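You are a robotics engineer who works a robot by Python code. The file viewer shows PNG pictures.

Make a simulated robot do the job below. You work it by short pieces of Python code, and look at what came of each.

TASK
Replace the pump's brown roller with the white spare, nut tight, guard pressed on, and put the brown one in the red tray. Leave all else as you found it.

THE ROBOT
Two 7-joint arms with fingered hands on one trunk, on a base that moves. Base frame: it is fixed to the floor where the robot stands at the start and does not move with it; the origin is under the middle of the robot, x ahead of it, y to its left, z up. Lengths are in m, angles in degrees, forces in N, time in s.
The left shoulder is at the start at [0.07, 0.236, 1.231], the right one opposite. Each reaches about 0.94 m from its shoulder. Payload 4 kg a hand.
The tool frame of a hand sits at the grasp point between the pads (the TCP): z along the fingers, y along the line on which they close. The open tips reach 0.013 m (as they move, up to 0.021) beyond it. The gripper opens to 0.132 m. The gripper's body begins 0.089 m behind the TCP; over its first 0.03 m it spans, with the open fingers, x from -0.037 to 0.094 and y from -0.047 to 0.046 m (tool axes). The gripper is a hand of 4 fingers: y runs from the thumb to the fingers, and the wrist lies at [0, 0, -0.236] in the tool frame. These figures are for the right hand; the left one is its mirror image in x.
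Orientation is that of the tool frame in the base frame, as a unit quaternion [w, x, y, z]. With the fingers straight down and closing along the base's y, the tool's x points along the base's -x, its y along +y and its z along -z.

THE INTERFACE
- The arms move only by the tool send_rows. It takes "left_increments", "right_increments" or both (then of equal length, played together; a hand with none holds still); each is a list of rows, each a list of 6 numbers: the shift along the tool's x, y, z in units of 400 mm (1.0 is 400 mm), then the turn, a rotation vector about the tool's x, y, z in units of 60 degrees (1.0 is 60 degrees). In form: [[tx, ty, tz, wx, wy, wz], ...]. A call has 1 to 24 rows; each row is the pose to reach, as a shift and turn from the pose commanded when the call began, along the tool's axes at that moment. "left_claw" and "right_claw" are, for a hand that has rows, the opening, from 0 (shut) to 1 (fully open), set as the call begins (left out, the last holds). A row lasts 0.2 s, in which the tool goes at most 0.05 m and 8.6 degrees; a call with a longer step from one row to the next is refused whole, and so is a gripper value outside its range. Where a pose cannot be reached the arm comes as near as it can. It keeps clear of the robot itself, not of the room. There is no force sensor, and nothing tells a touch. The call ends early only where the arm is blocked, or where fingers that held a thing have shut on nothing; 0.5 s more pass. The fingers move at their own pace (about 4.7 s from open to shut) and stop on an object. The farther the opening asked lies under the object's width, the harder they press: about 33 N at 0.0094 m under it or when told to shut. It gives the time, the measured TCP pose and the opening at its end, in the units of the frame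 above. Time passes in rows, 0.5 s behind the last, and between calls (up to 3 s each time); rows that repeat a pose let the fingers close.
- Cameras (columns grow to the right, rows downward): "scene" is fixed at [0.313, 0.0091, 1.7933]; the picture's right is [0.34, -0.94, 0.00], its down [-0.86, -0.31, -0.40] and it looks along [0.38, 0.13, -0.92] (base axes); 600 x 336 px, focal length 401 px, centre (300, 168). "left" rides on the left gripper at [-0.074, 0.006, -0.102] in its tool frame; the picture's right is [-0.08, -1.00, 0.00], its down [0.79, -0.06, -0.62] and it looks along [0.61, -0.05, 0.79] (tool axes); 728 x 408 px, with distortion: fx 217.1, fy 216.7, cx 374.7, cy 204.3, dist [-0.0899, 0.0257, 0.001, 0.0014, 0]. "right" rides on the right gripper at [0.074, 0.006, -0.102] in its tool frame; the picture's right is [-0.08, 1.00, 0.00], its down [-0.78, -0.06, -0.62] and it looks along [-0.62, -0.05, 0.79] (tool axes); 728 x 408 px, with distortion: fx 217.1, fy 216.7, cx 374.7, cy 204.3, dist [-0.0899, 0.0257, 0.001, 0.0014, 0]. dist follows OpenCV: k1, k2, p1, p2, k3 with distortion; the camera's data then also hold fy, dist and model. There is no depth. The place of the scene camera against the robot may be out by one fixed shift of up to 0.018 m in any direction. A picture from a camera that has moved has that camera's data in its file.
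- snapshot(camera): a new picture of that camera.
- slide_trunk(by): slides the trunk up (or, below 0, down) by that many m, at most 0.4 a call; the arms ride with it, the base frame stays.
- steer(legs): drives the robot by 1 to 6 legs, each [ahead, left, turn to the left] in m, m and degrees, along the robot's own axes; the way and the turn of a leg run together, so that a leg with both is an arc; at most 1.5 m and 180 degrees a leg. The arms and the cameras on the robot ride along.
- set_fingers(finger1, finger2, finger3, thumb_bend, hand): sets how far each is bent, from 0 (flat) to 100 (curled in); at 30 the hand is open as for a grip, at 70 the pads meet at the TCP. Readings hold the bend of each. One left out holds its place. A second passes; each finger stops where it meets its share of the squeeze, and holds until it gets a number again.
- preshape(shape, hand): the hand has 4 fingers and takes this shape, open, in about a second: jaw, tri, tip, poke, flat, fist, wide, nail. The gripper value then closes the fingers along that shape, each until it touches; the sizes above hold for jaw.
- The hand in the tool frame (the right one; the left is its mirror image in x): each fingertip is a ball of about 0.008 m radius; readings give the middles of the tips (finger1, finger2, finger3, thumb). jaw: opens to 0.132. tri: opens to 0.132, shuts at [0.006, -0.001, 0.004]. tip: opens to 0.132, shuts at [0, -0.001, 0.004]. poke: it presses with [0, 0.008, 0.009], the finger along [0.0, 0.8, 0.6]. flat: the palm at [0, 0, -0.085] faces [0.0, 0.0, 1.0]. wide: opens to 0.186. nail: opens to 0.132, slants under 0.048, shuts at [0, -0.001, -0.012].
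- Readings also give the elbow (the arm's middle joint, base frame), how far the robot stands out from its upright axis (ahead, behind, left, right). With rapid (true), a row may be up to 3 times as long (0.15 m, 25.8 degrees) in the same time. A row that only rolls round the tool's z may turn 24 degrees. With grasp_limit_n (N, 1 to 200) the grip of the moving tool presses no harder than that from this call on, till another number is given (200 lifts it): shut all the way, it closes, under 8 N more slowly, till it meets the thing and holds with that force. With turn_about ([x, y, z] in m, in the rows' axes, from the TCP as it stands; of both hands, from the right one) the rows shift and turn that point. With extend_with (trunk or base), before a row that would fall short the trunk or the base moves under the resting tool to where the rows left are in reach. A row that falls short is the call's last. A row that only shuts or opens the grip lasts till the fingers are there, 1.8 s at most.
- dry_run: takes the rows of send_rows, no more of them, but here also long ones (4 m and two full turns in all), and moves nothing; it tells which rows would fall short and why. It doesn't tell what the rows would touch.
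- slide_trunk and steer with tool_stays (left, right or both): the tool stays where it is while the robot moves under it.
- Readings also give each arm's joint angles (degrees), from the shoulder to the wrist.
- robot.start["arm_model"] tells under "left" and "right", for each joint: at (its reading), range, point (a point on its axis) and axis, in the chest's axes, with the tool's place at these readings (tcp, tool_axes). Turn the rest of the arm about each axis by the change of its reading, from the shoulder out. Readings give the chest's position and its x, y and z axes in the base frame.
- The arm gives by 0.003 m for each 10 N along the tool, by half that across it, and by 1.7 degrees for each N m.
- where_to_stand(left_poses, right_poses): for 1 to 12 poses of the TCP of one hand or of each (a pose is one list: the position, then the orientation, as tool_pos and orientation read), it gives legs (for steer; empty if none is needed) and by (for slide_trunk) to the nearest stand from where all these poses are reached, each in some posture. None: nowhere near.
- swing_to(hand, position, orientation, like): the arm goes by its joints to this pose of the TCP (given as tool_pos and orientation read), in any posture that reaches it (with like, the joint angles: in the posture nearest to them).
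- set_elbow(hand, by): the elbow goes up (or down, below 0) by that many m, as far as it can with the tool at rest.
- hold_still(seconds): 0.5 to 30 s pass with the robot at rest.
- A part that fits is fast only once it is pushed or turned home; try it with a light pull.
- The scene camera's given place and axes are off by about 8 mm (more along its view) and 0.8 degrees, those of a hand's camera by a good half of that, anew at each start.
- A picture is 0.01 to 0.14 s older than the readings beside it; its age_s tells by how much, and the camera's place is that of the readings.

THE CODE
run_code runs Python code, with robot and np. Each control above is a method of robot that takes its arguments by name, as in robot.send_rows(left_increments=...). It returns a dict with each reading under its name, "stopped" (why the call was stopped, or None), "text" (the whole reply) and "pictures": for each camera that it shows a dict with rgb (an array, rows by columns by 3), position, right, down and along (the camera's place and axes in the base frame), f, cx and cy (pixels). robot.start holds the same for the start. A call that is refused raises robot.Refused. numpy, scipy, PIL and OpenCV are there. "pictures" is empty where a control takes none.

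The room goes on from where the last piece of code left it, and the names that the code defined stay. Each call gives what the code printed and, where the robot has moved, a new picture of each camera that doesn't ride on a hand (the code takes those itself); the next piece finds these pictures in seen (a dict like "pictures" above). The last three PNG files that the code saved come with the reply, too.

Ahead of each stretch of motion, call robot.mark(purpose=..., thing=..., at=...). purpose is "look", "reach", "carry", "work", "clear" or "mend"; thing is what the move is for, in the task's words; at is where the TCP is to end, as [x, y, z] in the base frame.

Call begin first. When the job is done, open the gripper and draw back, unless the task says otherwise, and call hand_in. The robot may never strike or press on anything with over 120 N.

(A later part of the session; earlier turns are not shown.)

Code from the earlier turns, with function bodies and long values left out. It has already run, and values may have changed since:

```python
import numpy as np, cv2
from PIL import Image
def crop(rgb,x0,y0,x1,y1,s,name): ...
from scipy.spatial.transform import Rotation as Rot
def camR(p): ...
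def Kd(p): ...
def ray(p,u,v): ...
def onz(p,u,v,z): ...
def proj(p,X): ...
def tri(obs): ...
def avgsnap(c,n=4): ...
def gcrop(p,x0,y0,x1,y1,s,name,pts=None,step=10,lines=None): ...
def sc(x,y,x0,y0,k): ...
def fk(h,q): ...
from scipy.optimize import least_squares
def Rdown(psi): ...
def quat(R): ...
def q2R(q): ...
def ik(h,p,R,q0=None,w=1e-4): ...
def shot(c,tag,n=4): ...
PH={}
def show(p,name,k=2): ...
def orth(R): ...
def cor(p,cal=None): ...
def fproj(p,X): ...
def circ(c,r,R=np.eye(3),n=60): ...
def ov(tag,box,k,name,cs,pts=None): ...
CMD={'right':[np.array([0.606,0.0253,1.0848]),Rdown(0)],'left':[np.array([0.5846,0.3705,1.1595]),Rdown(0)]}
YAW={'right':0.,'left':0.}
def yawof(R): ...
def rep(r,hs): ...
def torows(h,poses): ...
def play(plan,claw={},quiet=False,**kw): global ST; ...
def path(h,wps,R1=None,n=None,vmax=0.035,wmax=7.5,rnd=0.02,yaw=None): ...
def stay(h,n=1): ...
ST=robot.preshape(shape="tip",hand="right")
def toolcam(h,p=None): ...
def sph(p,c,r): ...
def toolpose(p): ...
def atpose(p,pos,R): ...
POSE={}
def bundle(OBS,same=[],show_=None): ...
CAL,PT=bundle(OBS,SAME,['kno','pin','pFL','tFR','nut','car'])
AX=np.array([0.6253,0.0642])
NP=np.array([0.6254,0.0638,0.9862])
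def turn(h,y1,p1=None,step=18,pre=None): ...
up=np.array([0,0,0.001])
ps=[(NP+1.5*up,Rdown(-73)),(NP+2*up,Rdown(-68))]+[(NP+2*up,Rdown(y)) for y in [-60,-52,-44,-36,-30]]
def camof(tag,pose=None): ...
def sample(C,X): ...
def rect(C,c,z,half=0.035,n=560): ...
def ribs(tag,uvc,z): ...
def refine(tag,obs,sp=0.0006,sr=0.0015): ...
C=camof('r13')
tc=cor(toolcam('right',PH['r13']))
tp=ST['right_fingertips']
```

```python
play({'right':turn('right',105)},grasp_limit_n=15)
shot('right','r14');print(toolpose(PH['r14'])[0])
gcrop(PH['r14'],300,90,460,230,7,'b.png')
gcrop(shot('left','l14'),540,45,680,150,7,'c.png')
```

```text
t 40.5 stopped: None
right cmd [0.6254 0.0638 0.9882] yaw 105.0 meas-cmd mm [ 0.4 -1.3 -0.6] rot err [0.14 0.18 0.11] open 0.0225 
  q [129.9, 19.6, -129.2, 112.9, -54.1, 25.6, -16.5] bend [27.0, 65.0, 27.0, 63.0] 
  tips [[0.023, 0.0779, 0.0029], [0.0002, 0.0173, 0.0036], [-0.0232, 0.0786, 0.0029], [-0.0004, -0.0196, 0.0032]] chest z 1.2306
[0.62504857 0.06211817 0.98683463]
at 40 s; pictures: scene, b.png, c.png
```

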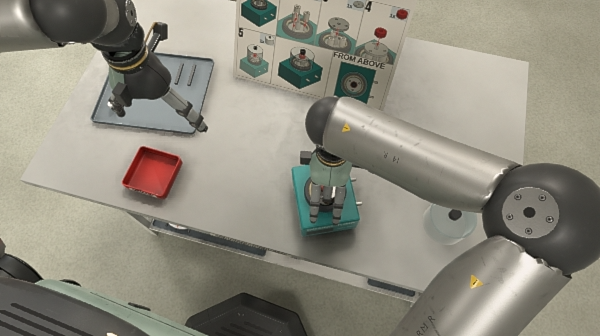

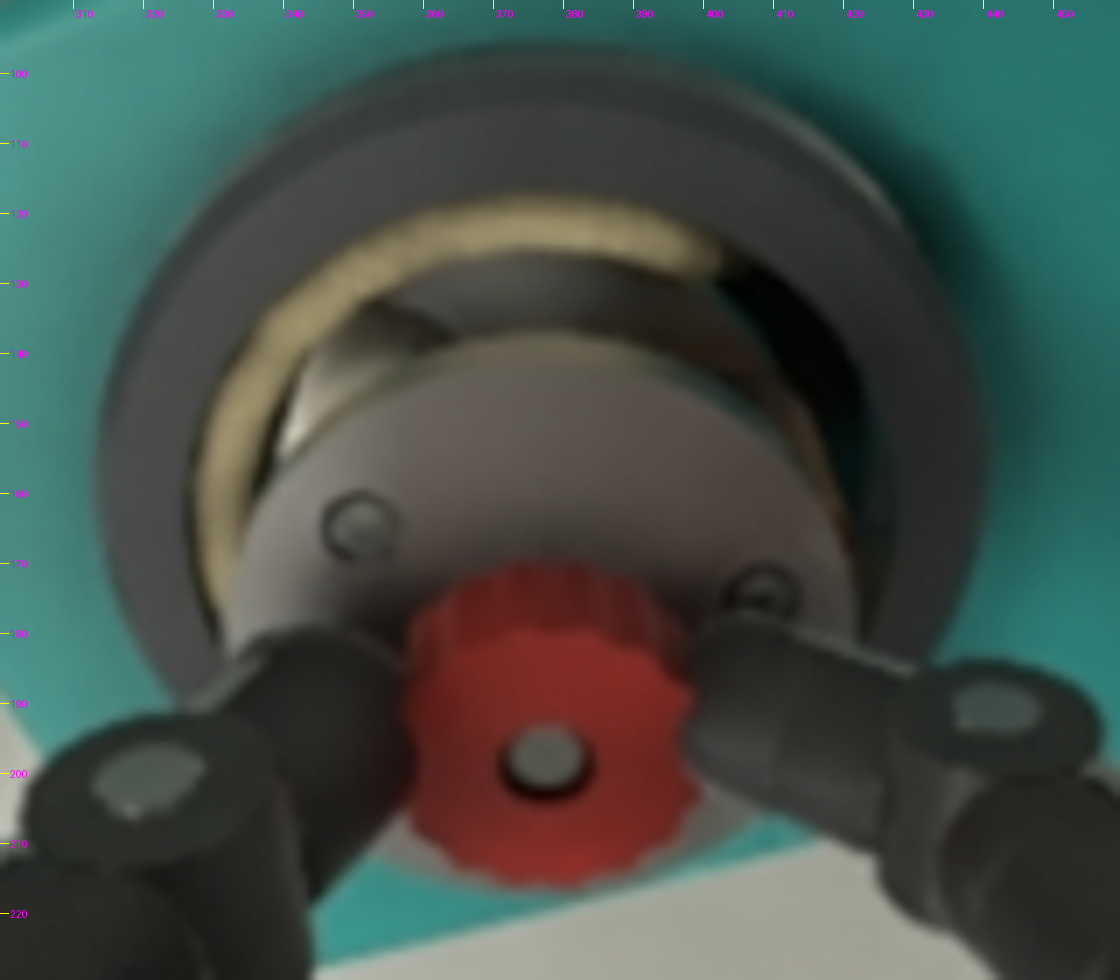

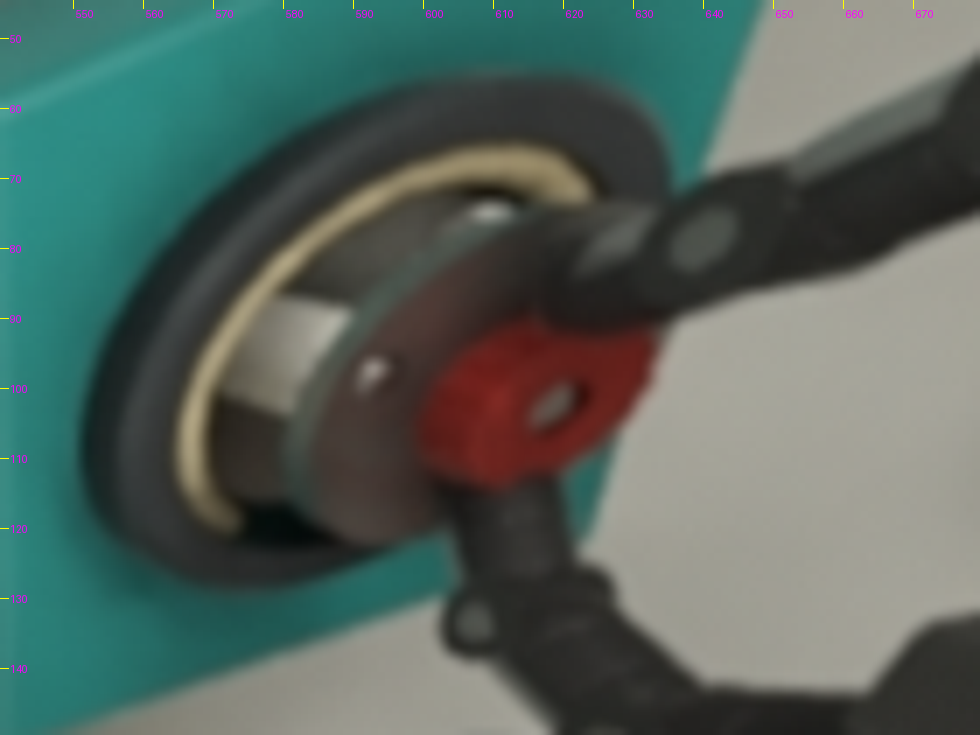

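```python
play({'right':turn('right',250,NP+3.5*up)})
shot('right','r15');print(toolpose(PH['r15'])[0])
gcrop(PH['r15'],300,90,460,230,7,'b.png')
gcrop(shot('left','l15'),540,45,680,150,7,'c.png')
```

```text
t 42.8 stopped: None
right cmd [0.6254 0.0638 0.9897] yaw 250.0 meas-cmd mm [ 0.6  2.2 -2.3] rot err [0.35 0.1  0.21] open 0.0213 
  q [131.6, 18.3, -131.5, 113.3, -50.9, 26.2, -160.6] bend [27.0, 65.0, 27.0, 64.0] 
  tips [[0.023, 0.0779, 0.0029], [0.0002, 0.0173, 0.0036], [-0.0232, 0.0786, 0.0029], [0.0005, -0.0204, 0.0043]] chest z 1.2314
[0.6260238  0.06591295 0.98735903]
at 43 s; pictures: scene, b.png, c.png
```

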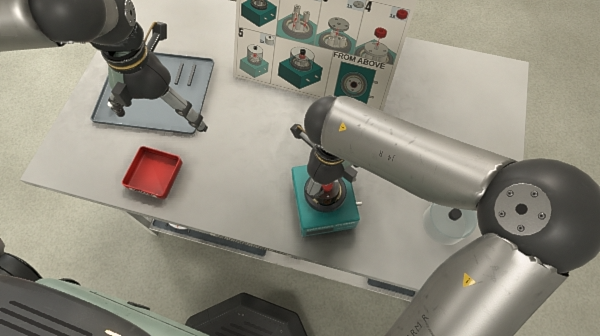

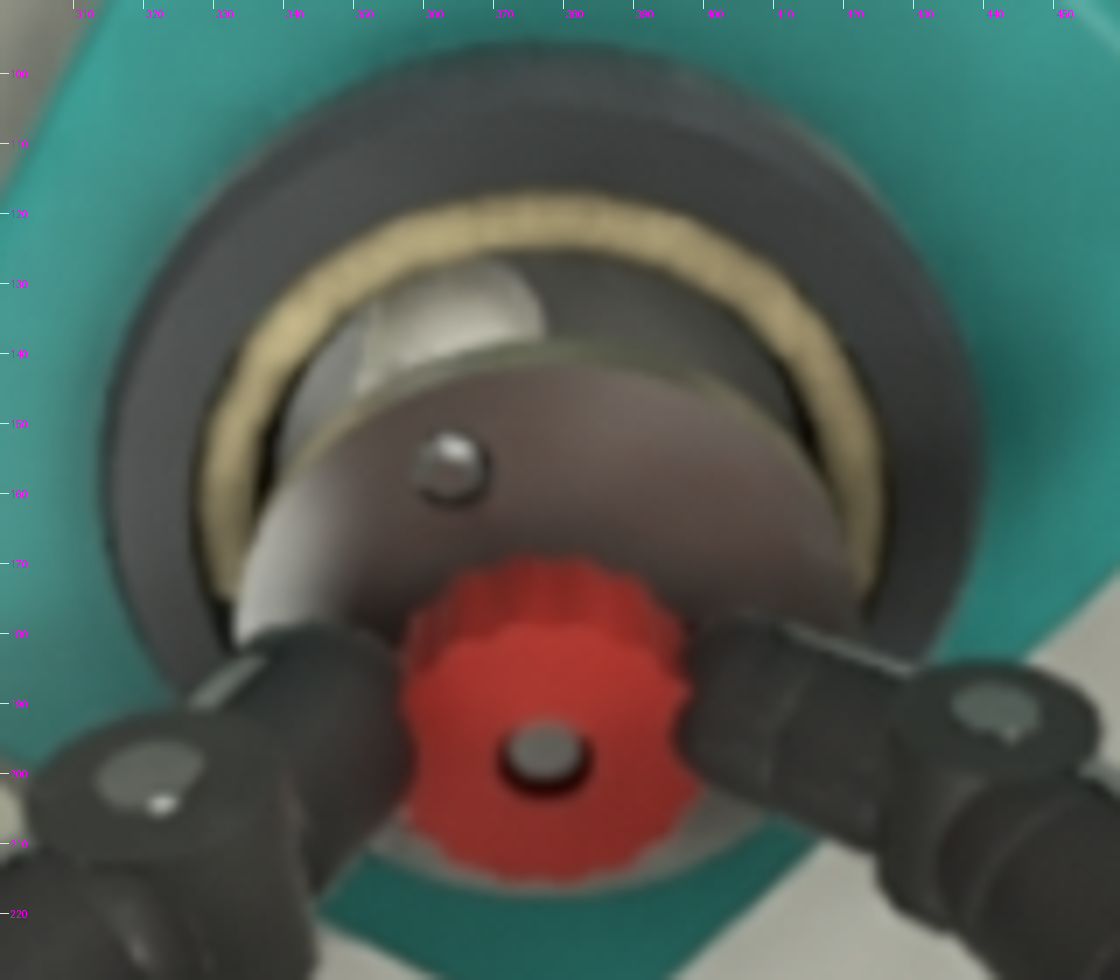

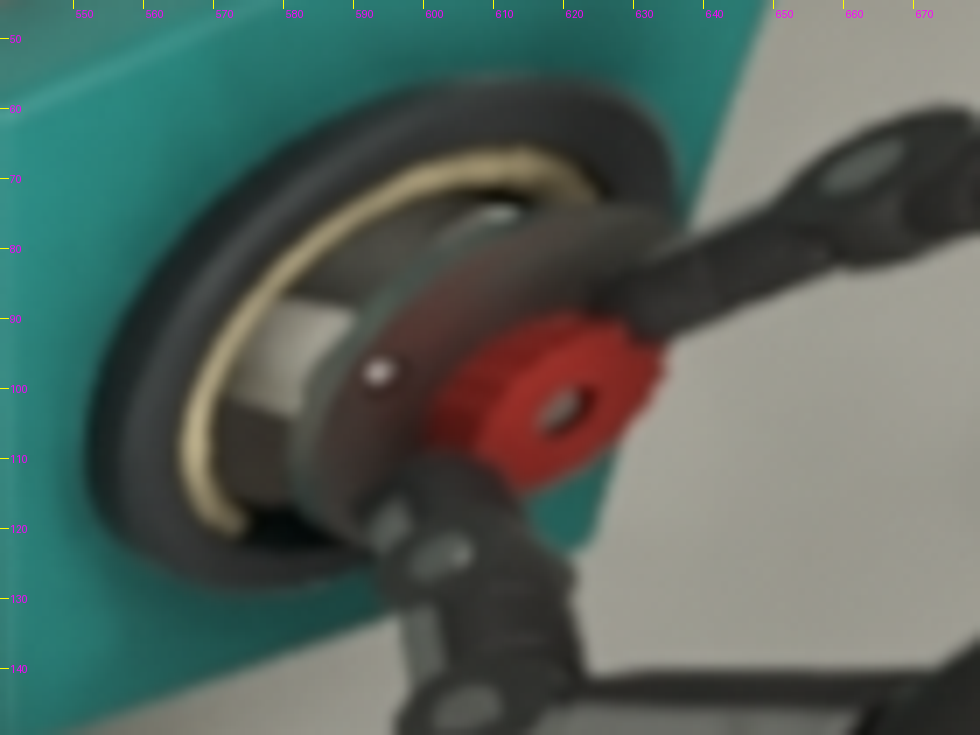

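```python
robot.mark(purpose="reach",thing="nut",at=[*AX,0.9875])
play({'right':[(NP+2.5*up,Rdown(250))]*2},claw={'right':0.038})
print(toolpose(shot('right','r16'))[0])
play({'right':turn('right',-76,NP+1.6*up,step=22)})
shot('right','r17');print(toolpose(PH['r17'])[0])
gcrop(PH['r16'],300,90,460,230,7,'a.png');gcrop(PH['r17'],300,90,460,230,7,'b.png')
```

```text
t 44.4 stopped: None
right cmd [0.6254 0.0638 0.9887] yaw 250.0 meas-cmd mm [-0.1  1.6 -0.3] rot err [ 0.25  0.04 -0.11] open 0.0373 
  q [131.7, 18.4, -131.5, 113.2, -51.0, 26.4, -160.3] bend [3.0, 59.0, 3.0, 59.0] 
  tips [[0.0232, 0.1007, -0.0131], [0.0003, 0.0268, 0.0049], [-0.0226, 0.1009, -0.0122], [-0.0002, -0.0299, 0.0035]] chest z 1.232
[0.62468361 0.0643132  0.98888139]
t 48.5 stopped: None
right cmd [0.6254 0.0638 0.9878] yaw -76.0 meas-cmd mm [ 1.   0.1 -0.3] rot err [ 0.16  0.02 -0.03] open 0.0374 
  q [117.7, 25.7, -112.4, 110.7, -71.9, 19.6, 159.3] bend [1.0, 58.0, 1.0, 59.0] 
  tips [[0.0227, 0.1032, -0.012], [0.0003, 0.0268, 0.0049], [-0.023, 0.1025, -0.0126], [-0.0002, -0.0299, 0.0035]] chest z 1.2307
[0.62603148 0.06372295 0.98752706]
at 48 s; pictures: scene, a.png, b.png
```

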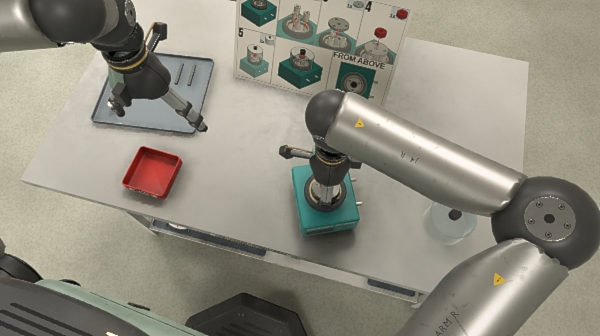

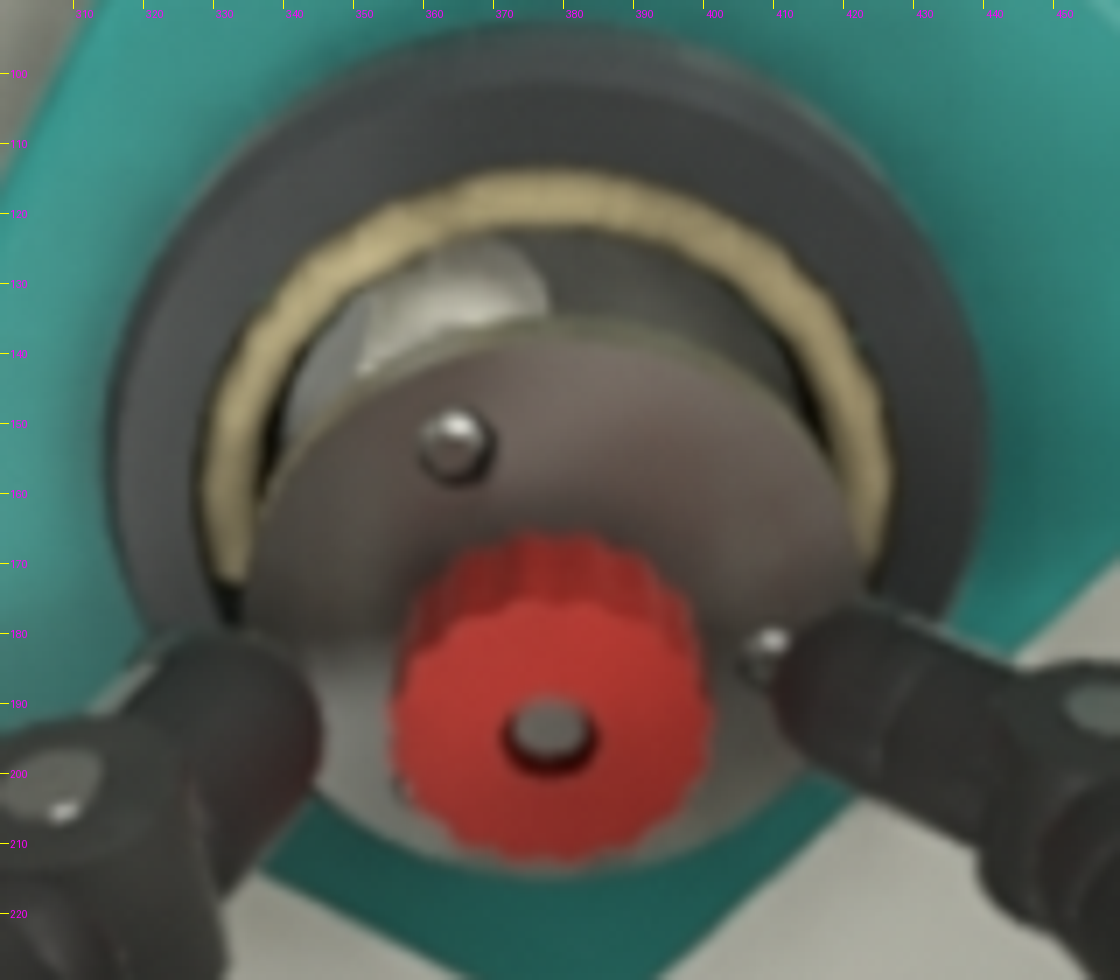

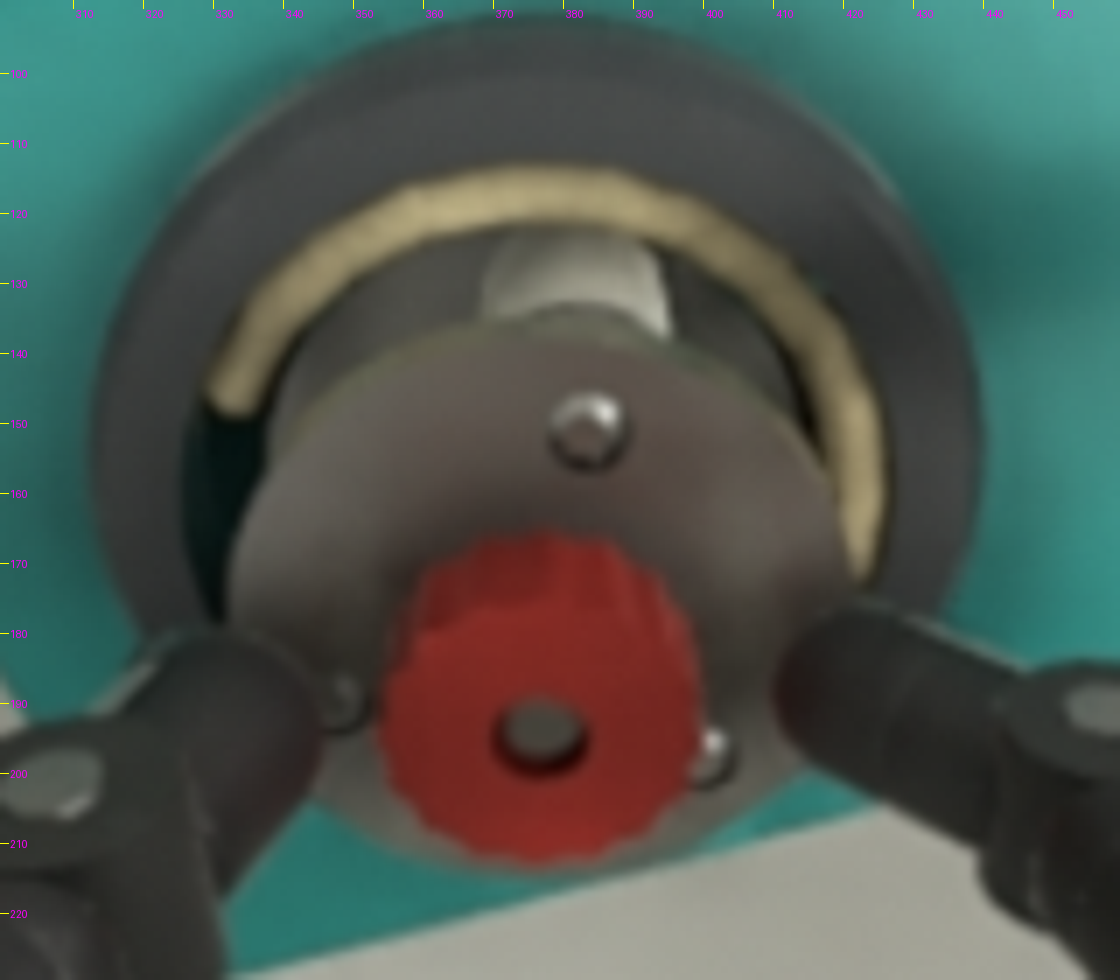

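```python
play({'right':stay('right',1)},claw={'right':0.012})
print(toolpose(shot('right','r18'))[0])
robot.mark(purpose="work",thing="nut",at=[*AX,0.991])
play({'right':turn('right',90,NP+4*up,step=21)})
print(toolpose(shot('right','r19'))[0])
gcrop(PH['r18'],300,90,460,230,7,'a.png');gcrop(PH['r19'],300,90,460,230,7,'b.png')
```

```text
t 49.8 stopped: None
right cmd [0.6254 0.0638 0.9878] yaw -76.0 meas-cmd mm [ 0.9  0.  -0.8] rot err [0.05 0.25 0.06] open 0.0206 
  q [117.6, 25.6, -112.5, 110.6, -71.9, 19.7, 159.1] bend [9.0, 65.0, 9.0, 63.0] 
  tips [[0.0232, 0.0946, -0.0058], [0.0004, 0.0165, 0.0058], [-0.0232, 0.0942, -0.0065], [0.0004, -0.0204, 0.0042]] chest z 1.2307
[0.62543823 0.06331402 0.98709417]
t 52.3 stopped: None
right cmd [0.6254 0.0638 0.9902] yaw 90.0 meas-cmd mm [ 1.2  0.7 -2.4] rot err [-0.24  0.24  0.32] open 0.02 
  q [128.8, 20.0, -127.5, 112.4, -56.1, 25.5, -2.3] bend [25.0, 64.0, 25.0, 64.0] 
  tips [[0.023, 0.0792, 0.0043], [-0.0003, 0.0182, 0.0045], [-0.0229, 0.0784, 0.0044], [-0.0004, -0.0191, 0.0033]] chest z 1.2308
[0.62558822 0.0648233  0.98854971]
at 52 s; pictures: scene, a.png, b.png
```

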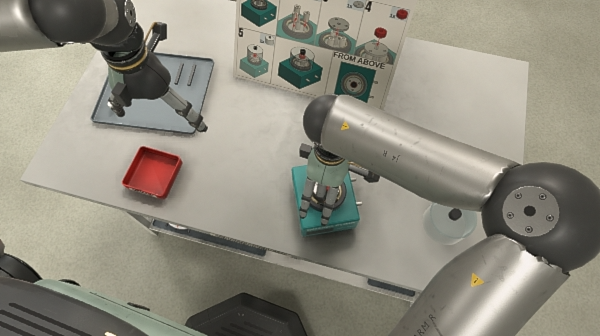

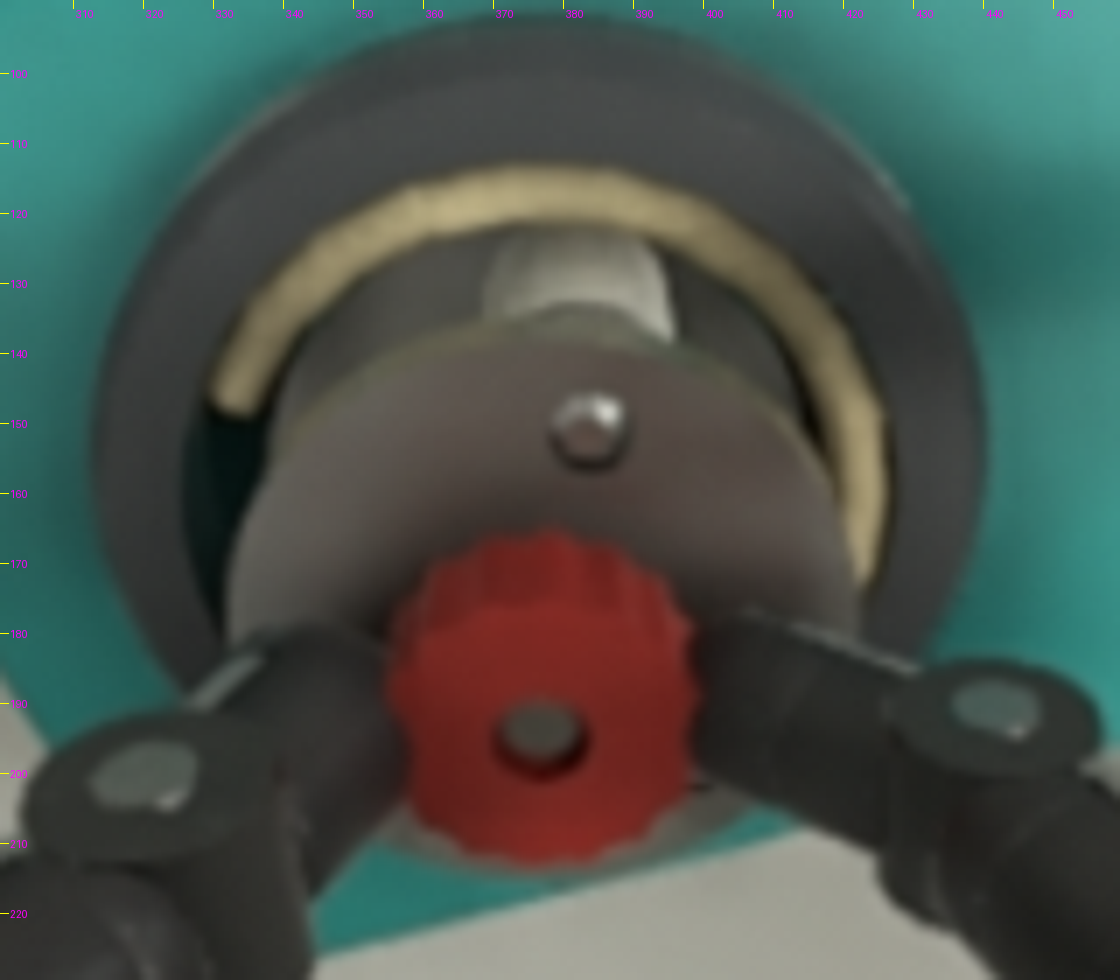

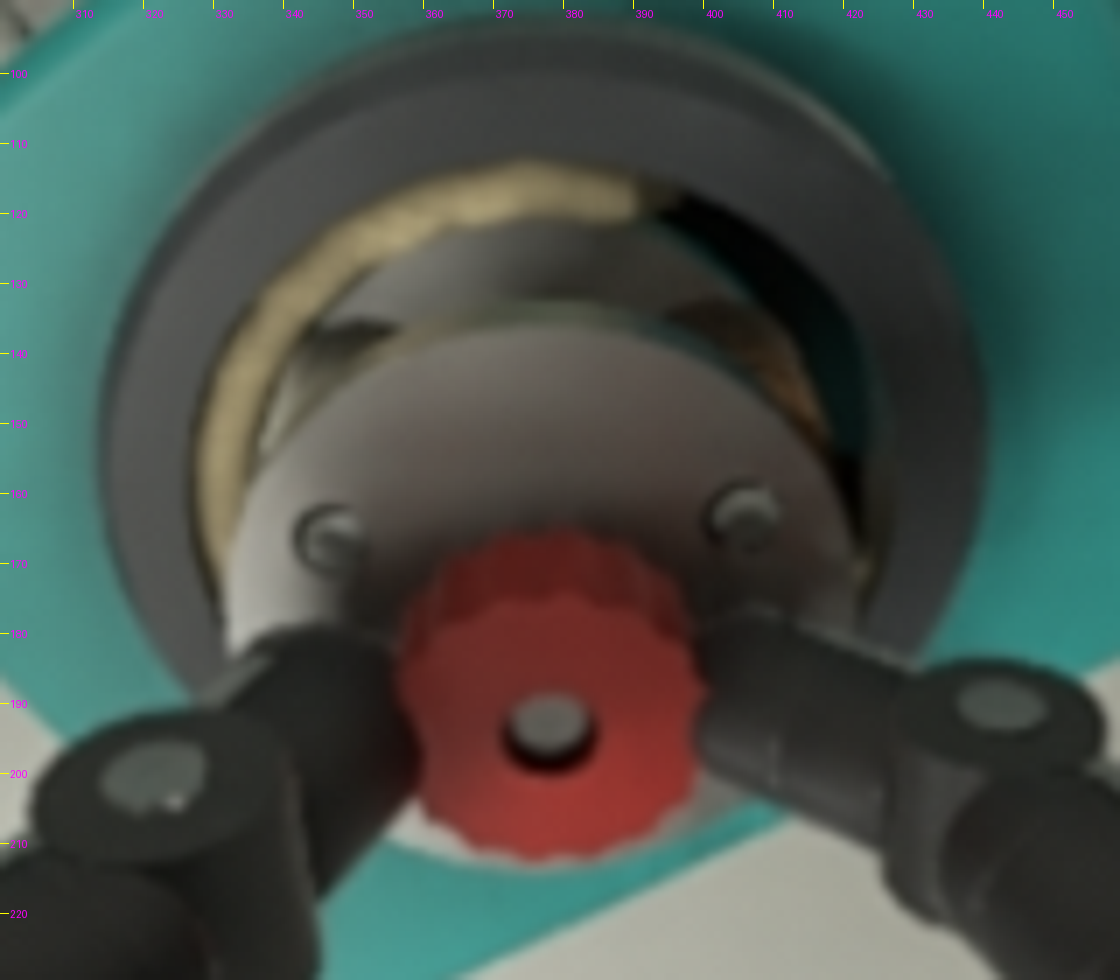

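```python
play({'right':turn('right',250,NP+5.5*up,step=21)})
print(toolpose(shot('right','r20'))[0])
gcrop(PH['r20'],300,90,460,230,7,'b.png');gcrop(shot('left','l20'),540,45,680,150,7,'c.png')
```

```text
t 54.5 stopped: None
right cmd [0.6254 0.0638 0.9917] yaw 250.0 meas-cmd mm [ 0.5 -0.1 -1.8] rot err [-0.1   0.35  0.21] open 0.019 
  q [132.1, 17.8, -132.0, 113.0, -50.7, 27.1, -160.6] bend [27.0, 64.0, 27.0, 64.0] 
  tips [[0.0226, 0.0777, 0.0036], [-0.0003, 0.0182, 0.0045], [-0.0226, 0.0769, 0.0045], [-0.0007, -0.0209, 0.0041]] chest z 1.2307
[0.62484201 0.06321677 0.98999306]
at 54 s; pictures: scene, b.png, c.png
```

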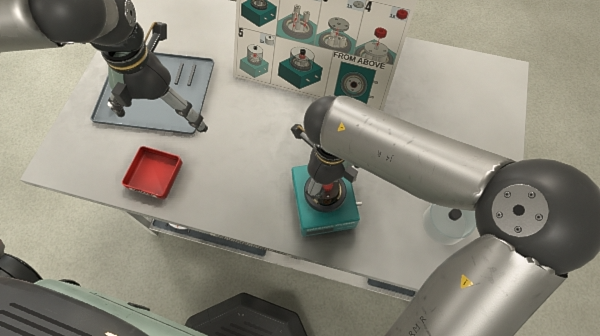

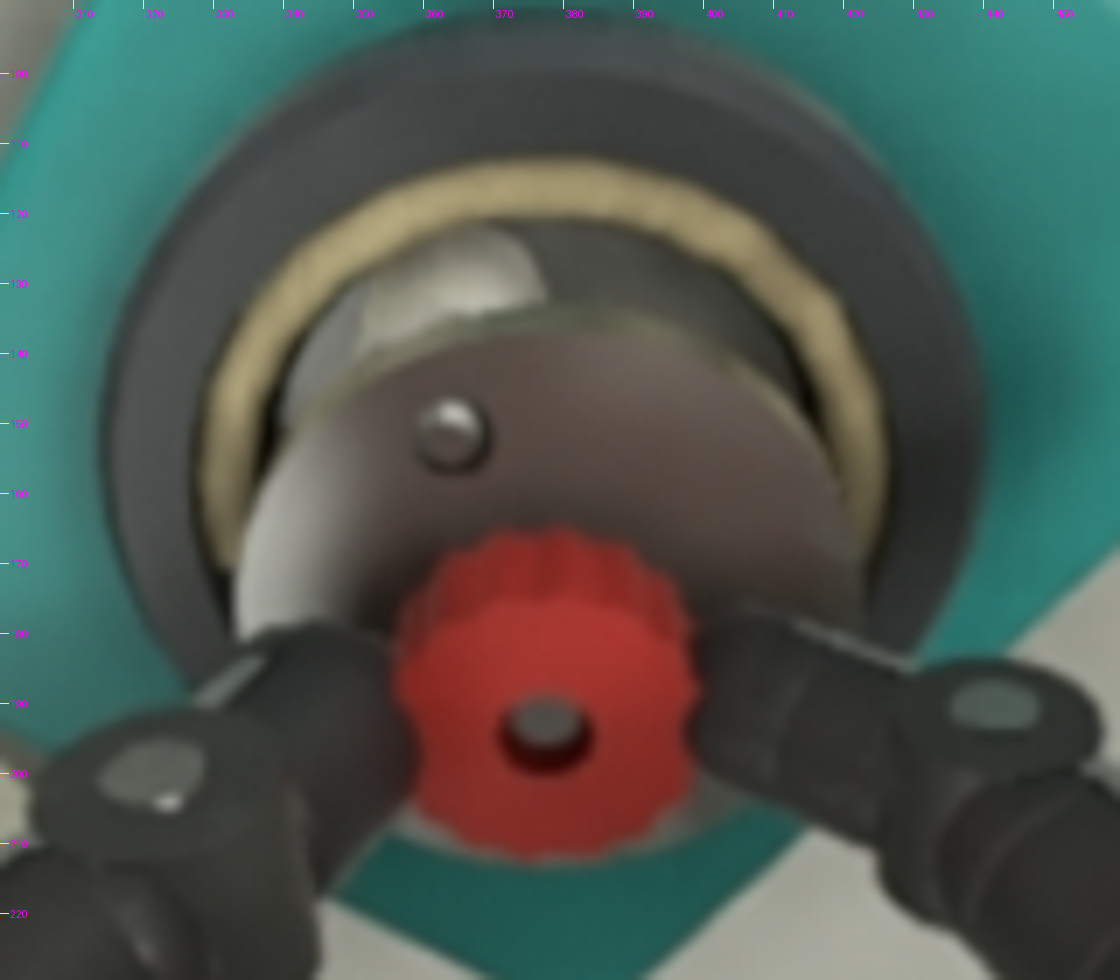

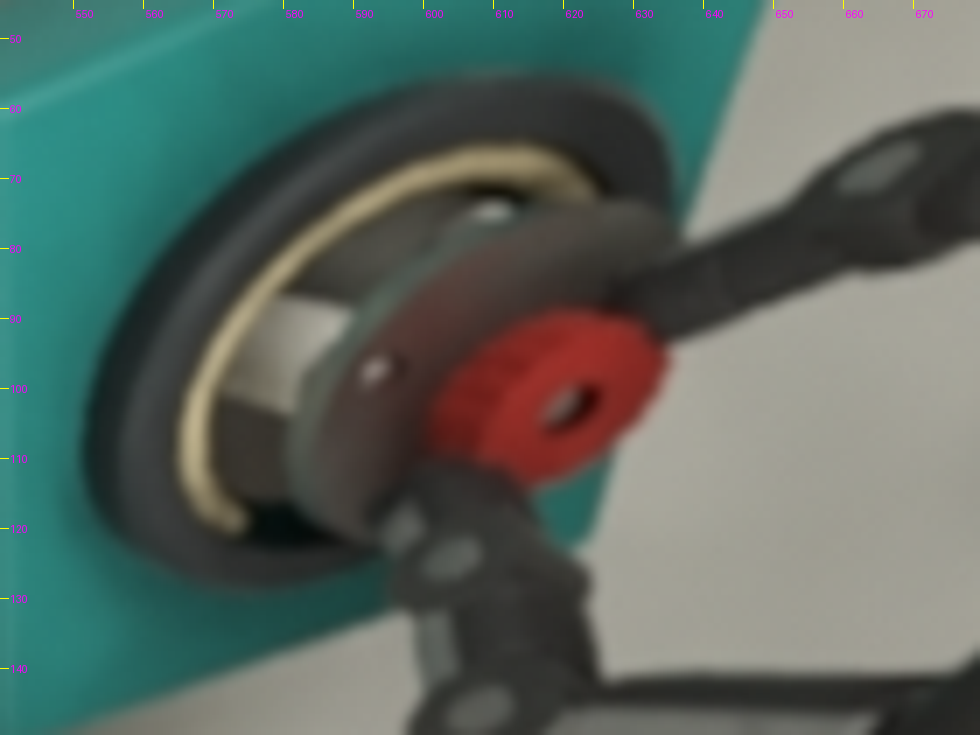

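```python
play({'right':path('right',[NP+8.5*up],n=2)})
print(toolpose(shot('right','r21'))[0])
gcrop(PH['r21'],300,90,460,230,7,'b.png');gcrop(shot('left','l21'),540,45,680,150,7,'c.png')
```

```text
t 55.2 stopped: None
right cmd [0.6254 0.0638 0.9947] yaw 250.0 meas-cmd mm [-0.8  0.3 -3.5] rot err [-0.1   0.35  0.05] open 0.0187 
  q [132.3, 17.9, -131.9, 113.0, -50.8, 27.3, -160.4] bend [27.0, 64.0, 27.0, 64.0] 
  tips [[0.0226, 0.0777, 0.0036], [0.0002, 0.0172, 0.0044], [-0.0226, 0.0769, 0.0045], [-0.0007, -0.0209, 0.0041]] chest z 1.2309
[0.62464362 0.06368545 0.99092355]
at 55 s; pictures: scene, b.png, c.png
```

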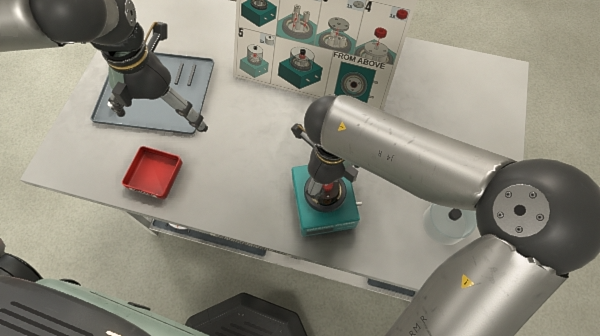

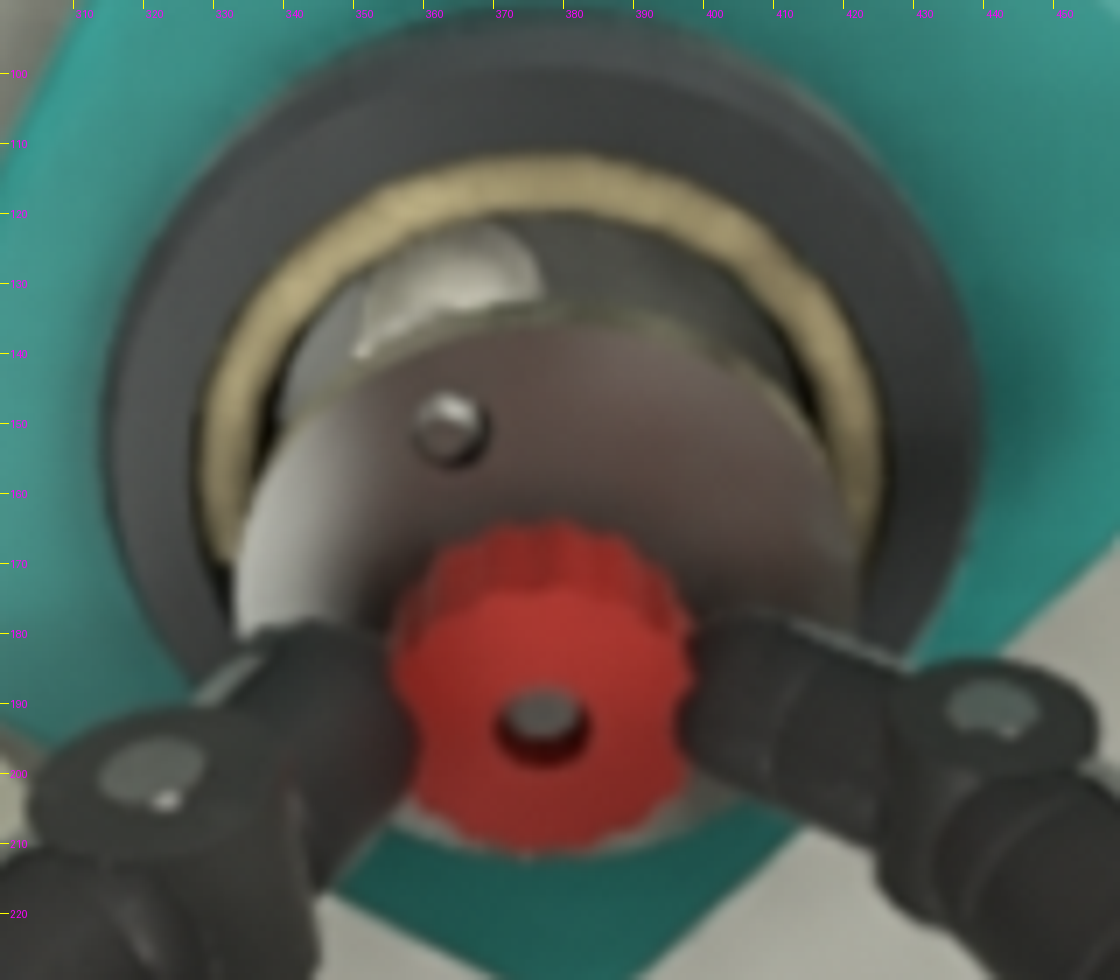

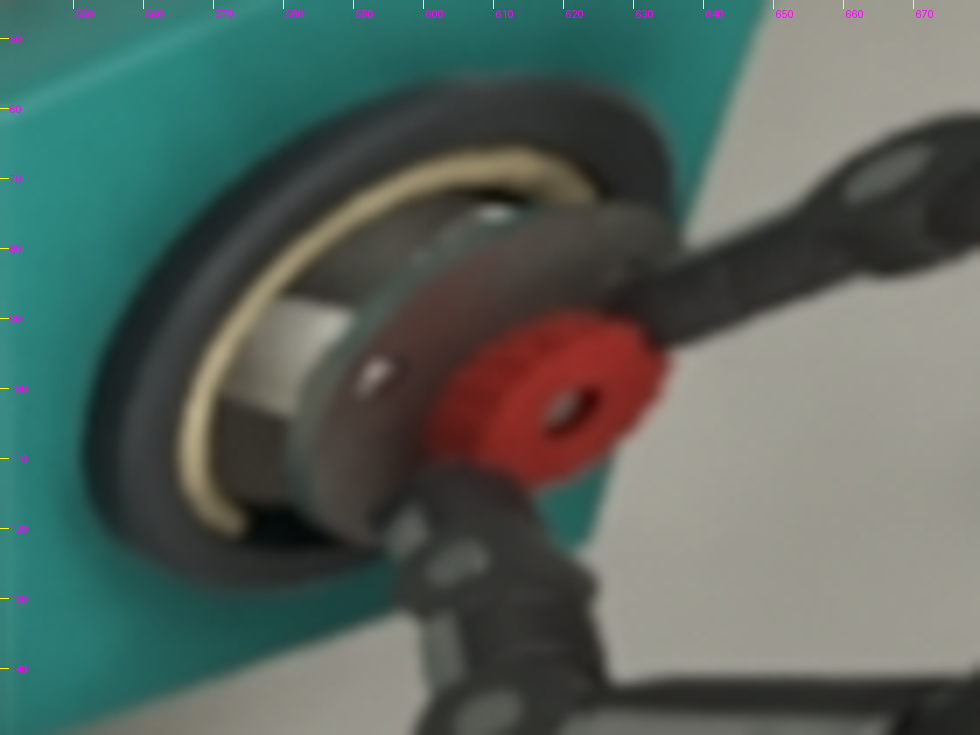

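```python
robot.mark(purpose="reach",thing="nut",at=[*AX,0.9878])
play({'right':[(NP+3*up,Rdown(250))]*2},claw={'right':0.038})
play({'right':turn('right',-76,NP+1.6*up,step=22)})
shot('right','r22')
play({'right':stay('right',1)},claw={'right':0.012})
print(toolpose(shot('right','r23'))[0])
robot.mark(purpose="work",thing="nut",at=[*AX,0.992])
play({'right':turn('right',90,NP+5.5*up,step=21)})
print(toolpose(shot('right','r24'))[0])
gcrop(PH['r23'],300,90,460,230,7,'a.png');gcrop(PH['r24'],300,90,460,230,7,'b.png')
```

```text
t 56.1 stopped: None
right cmd [0.6254 0.0638 0.9892] yaw 250.0 meas-cmd mm [1.  1.2 0. ] rot err [-0.1   0.35  0.05] open 0.0259 
  q [132.0, 17.8, -132.0, 112.8, -50.7, 27.0, -160.5] bend [26.0, 62.0, 26.0, 62.0] 
  tips [[0.0229, 0.0777, 0.0031], [0.0, 0.0223, 0.0059], [-0.0226, 0.0782, 0.0032], [-0.0003, -0.0241, 0.0039]] chest z 1.2303
t 60.4 stopped: None
right cmd [0.6254 0.0638 0.9878] yaw -76.0 meas-cmd mm [-0.1 -0.1  0.3] rot err [ 0.19  0.43 -0.19] open 0.038 
  q [117.7, 25.6, -112.7, 110.4, -71.8, 20.0, 159.1] bend [1.0, 59.0, 1.0, 58.0] 
  tips [[0.0228, 0.1024, -0.0121], [0.0006, 0.0266, 0.0063], [-0.0231, 0.1015, -0.0119], [-0.0001, -0.0283, 0.003]] chest z 1.2302
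t 61.7 stopped: None
right cmd [0.6254 0.0638 0.9878] yaw -76.0 meas-cmd mm [ 0.8  0.3 -0.2] rot err [0.03 0.41 0.06] open 0.0225 
  q [117.7, 25.6, -112.8, 110.5, -71.7, 19.9, 158.9] bend [8.0, 64.0, 8.0, 63.0] 
  tips [[0.0233, 0.095, -0.0066], [0.0006, 0.018, 0.0047], [-0.0229, 0.0948, -0.0056], [0.0008, -0.0208, 0.0029]] chest z 1.2301
[0.62548891 0.0631389  0.98743315]
t 64.2 stopped: None
right cmd [0.6254 0.0638 0.9917] yaw 90.0 meas-cmd mm [-1.7  3.1 -2.2] rot err [ 0.08  0.4  -0.08] open 0.0212 
  q [128.9, 20.2, -127.5, 112.8, -55.9, 25.4, -1.9] bend [18.0, 64.0, 18.0, 63.0] 
  tips [[0.0231, 0.0836, 0.0016], [0.0002, 0.0173, 0.0052], [-0.0228, 0.0832, 0.0022], [-0.0001, -0.02, 0.003]] chest z 1.2303
[0.62361021 0.06638814 0.98965141]
at 64 s; pictures: scene, a.png, b.png
```

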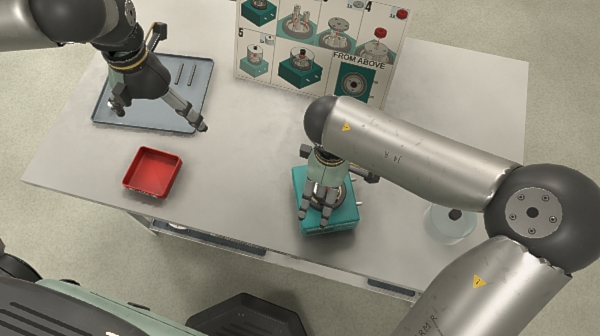

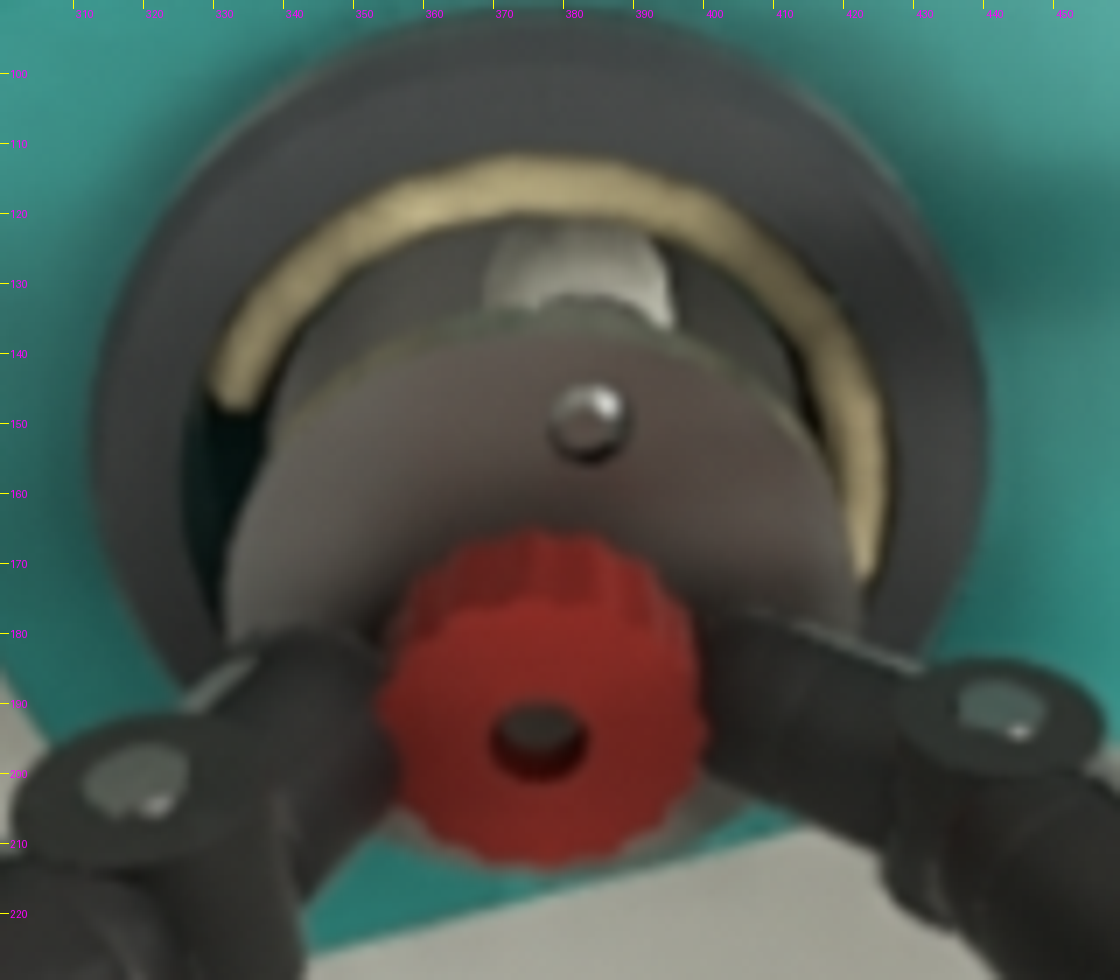

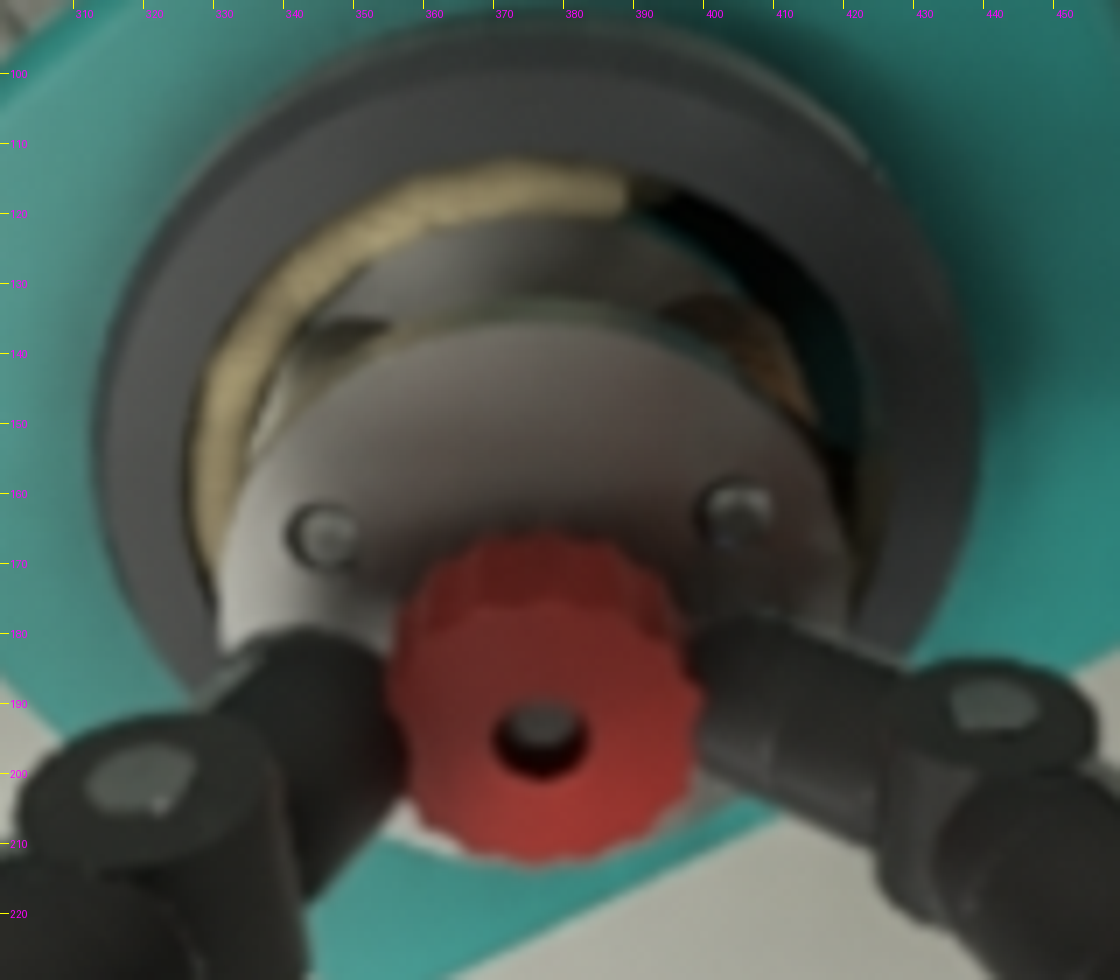

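```python
def shift(a,b,box,mask=None):
    x0,y0,x1,y1=box
    def ch(t):
        im=PH[t]['rgb'][y0:y1,x0:x1].astype(np.float32);return (im[...,1]-im[...,0])/(im[...,1]+im[...,0]+20)
    W=np.eye(2,3,dtype=np.float32)
    cc,W=cv2.findTransformECC(ch(a),ch(b),W,cv2.MOTION_EUCLIDEAN,(3,200,1e-6),mask,1)
    c=np.array([(x1-x0)/2,(y1-y0)/2,1]);return round(cc,3),(W@c-c[:2]).round(2),round(float(np.degrees(W[1,0])),2)
shot('scene','s24');shot('left','l24')
print(shift('s6','s24',(295,222,365,242)),shift('s6','s13',(295,222,365,242)),shift('s6','s24',(285,160,301,230)))
Image.fromarray(np.hstack([cv2.resize(PH[t]['rgb'][150:245,285:370],None,fx=8,fy=8,interpolation=cv2.INTER_CUBIC) for t in ['s6','s24']])).save('c.png')
gcrop(PH['l24'],505,0,728,200,5,'b.png')
```

```text
(0.917, array([-0.14,  0.18]), -0.4) (0.986, array([-0.02, -0.22]), -0.22) (0.946, array([-0.26, -0.73]), 0.22)
at 64 s; pictures: c.png, b.png
```

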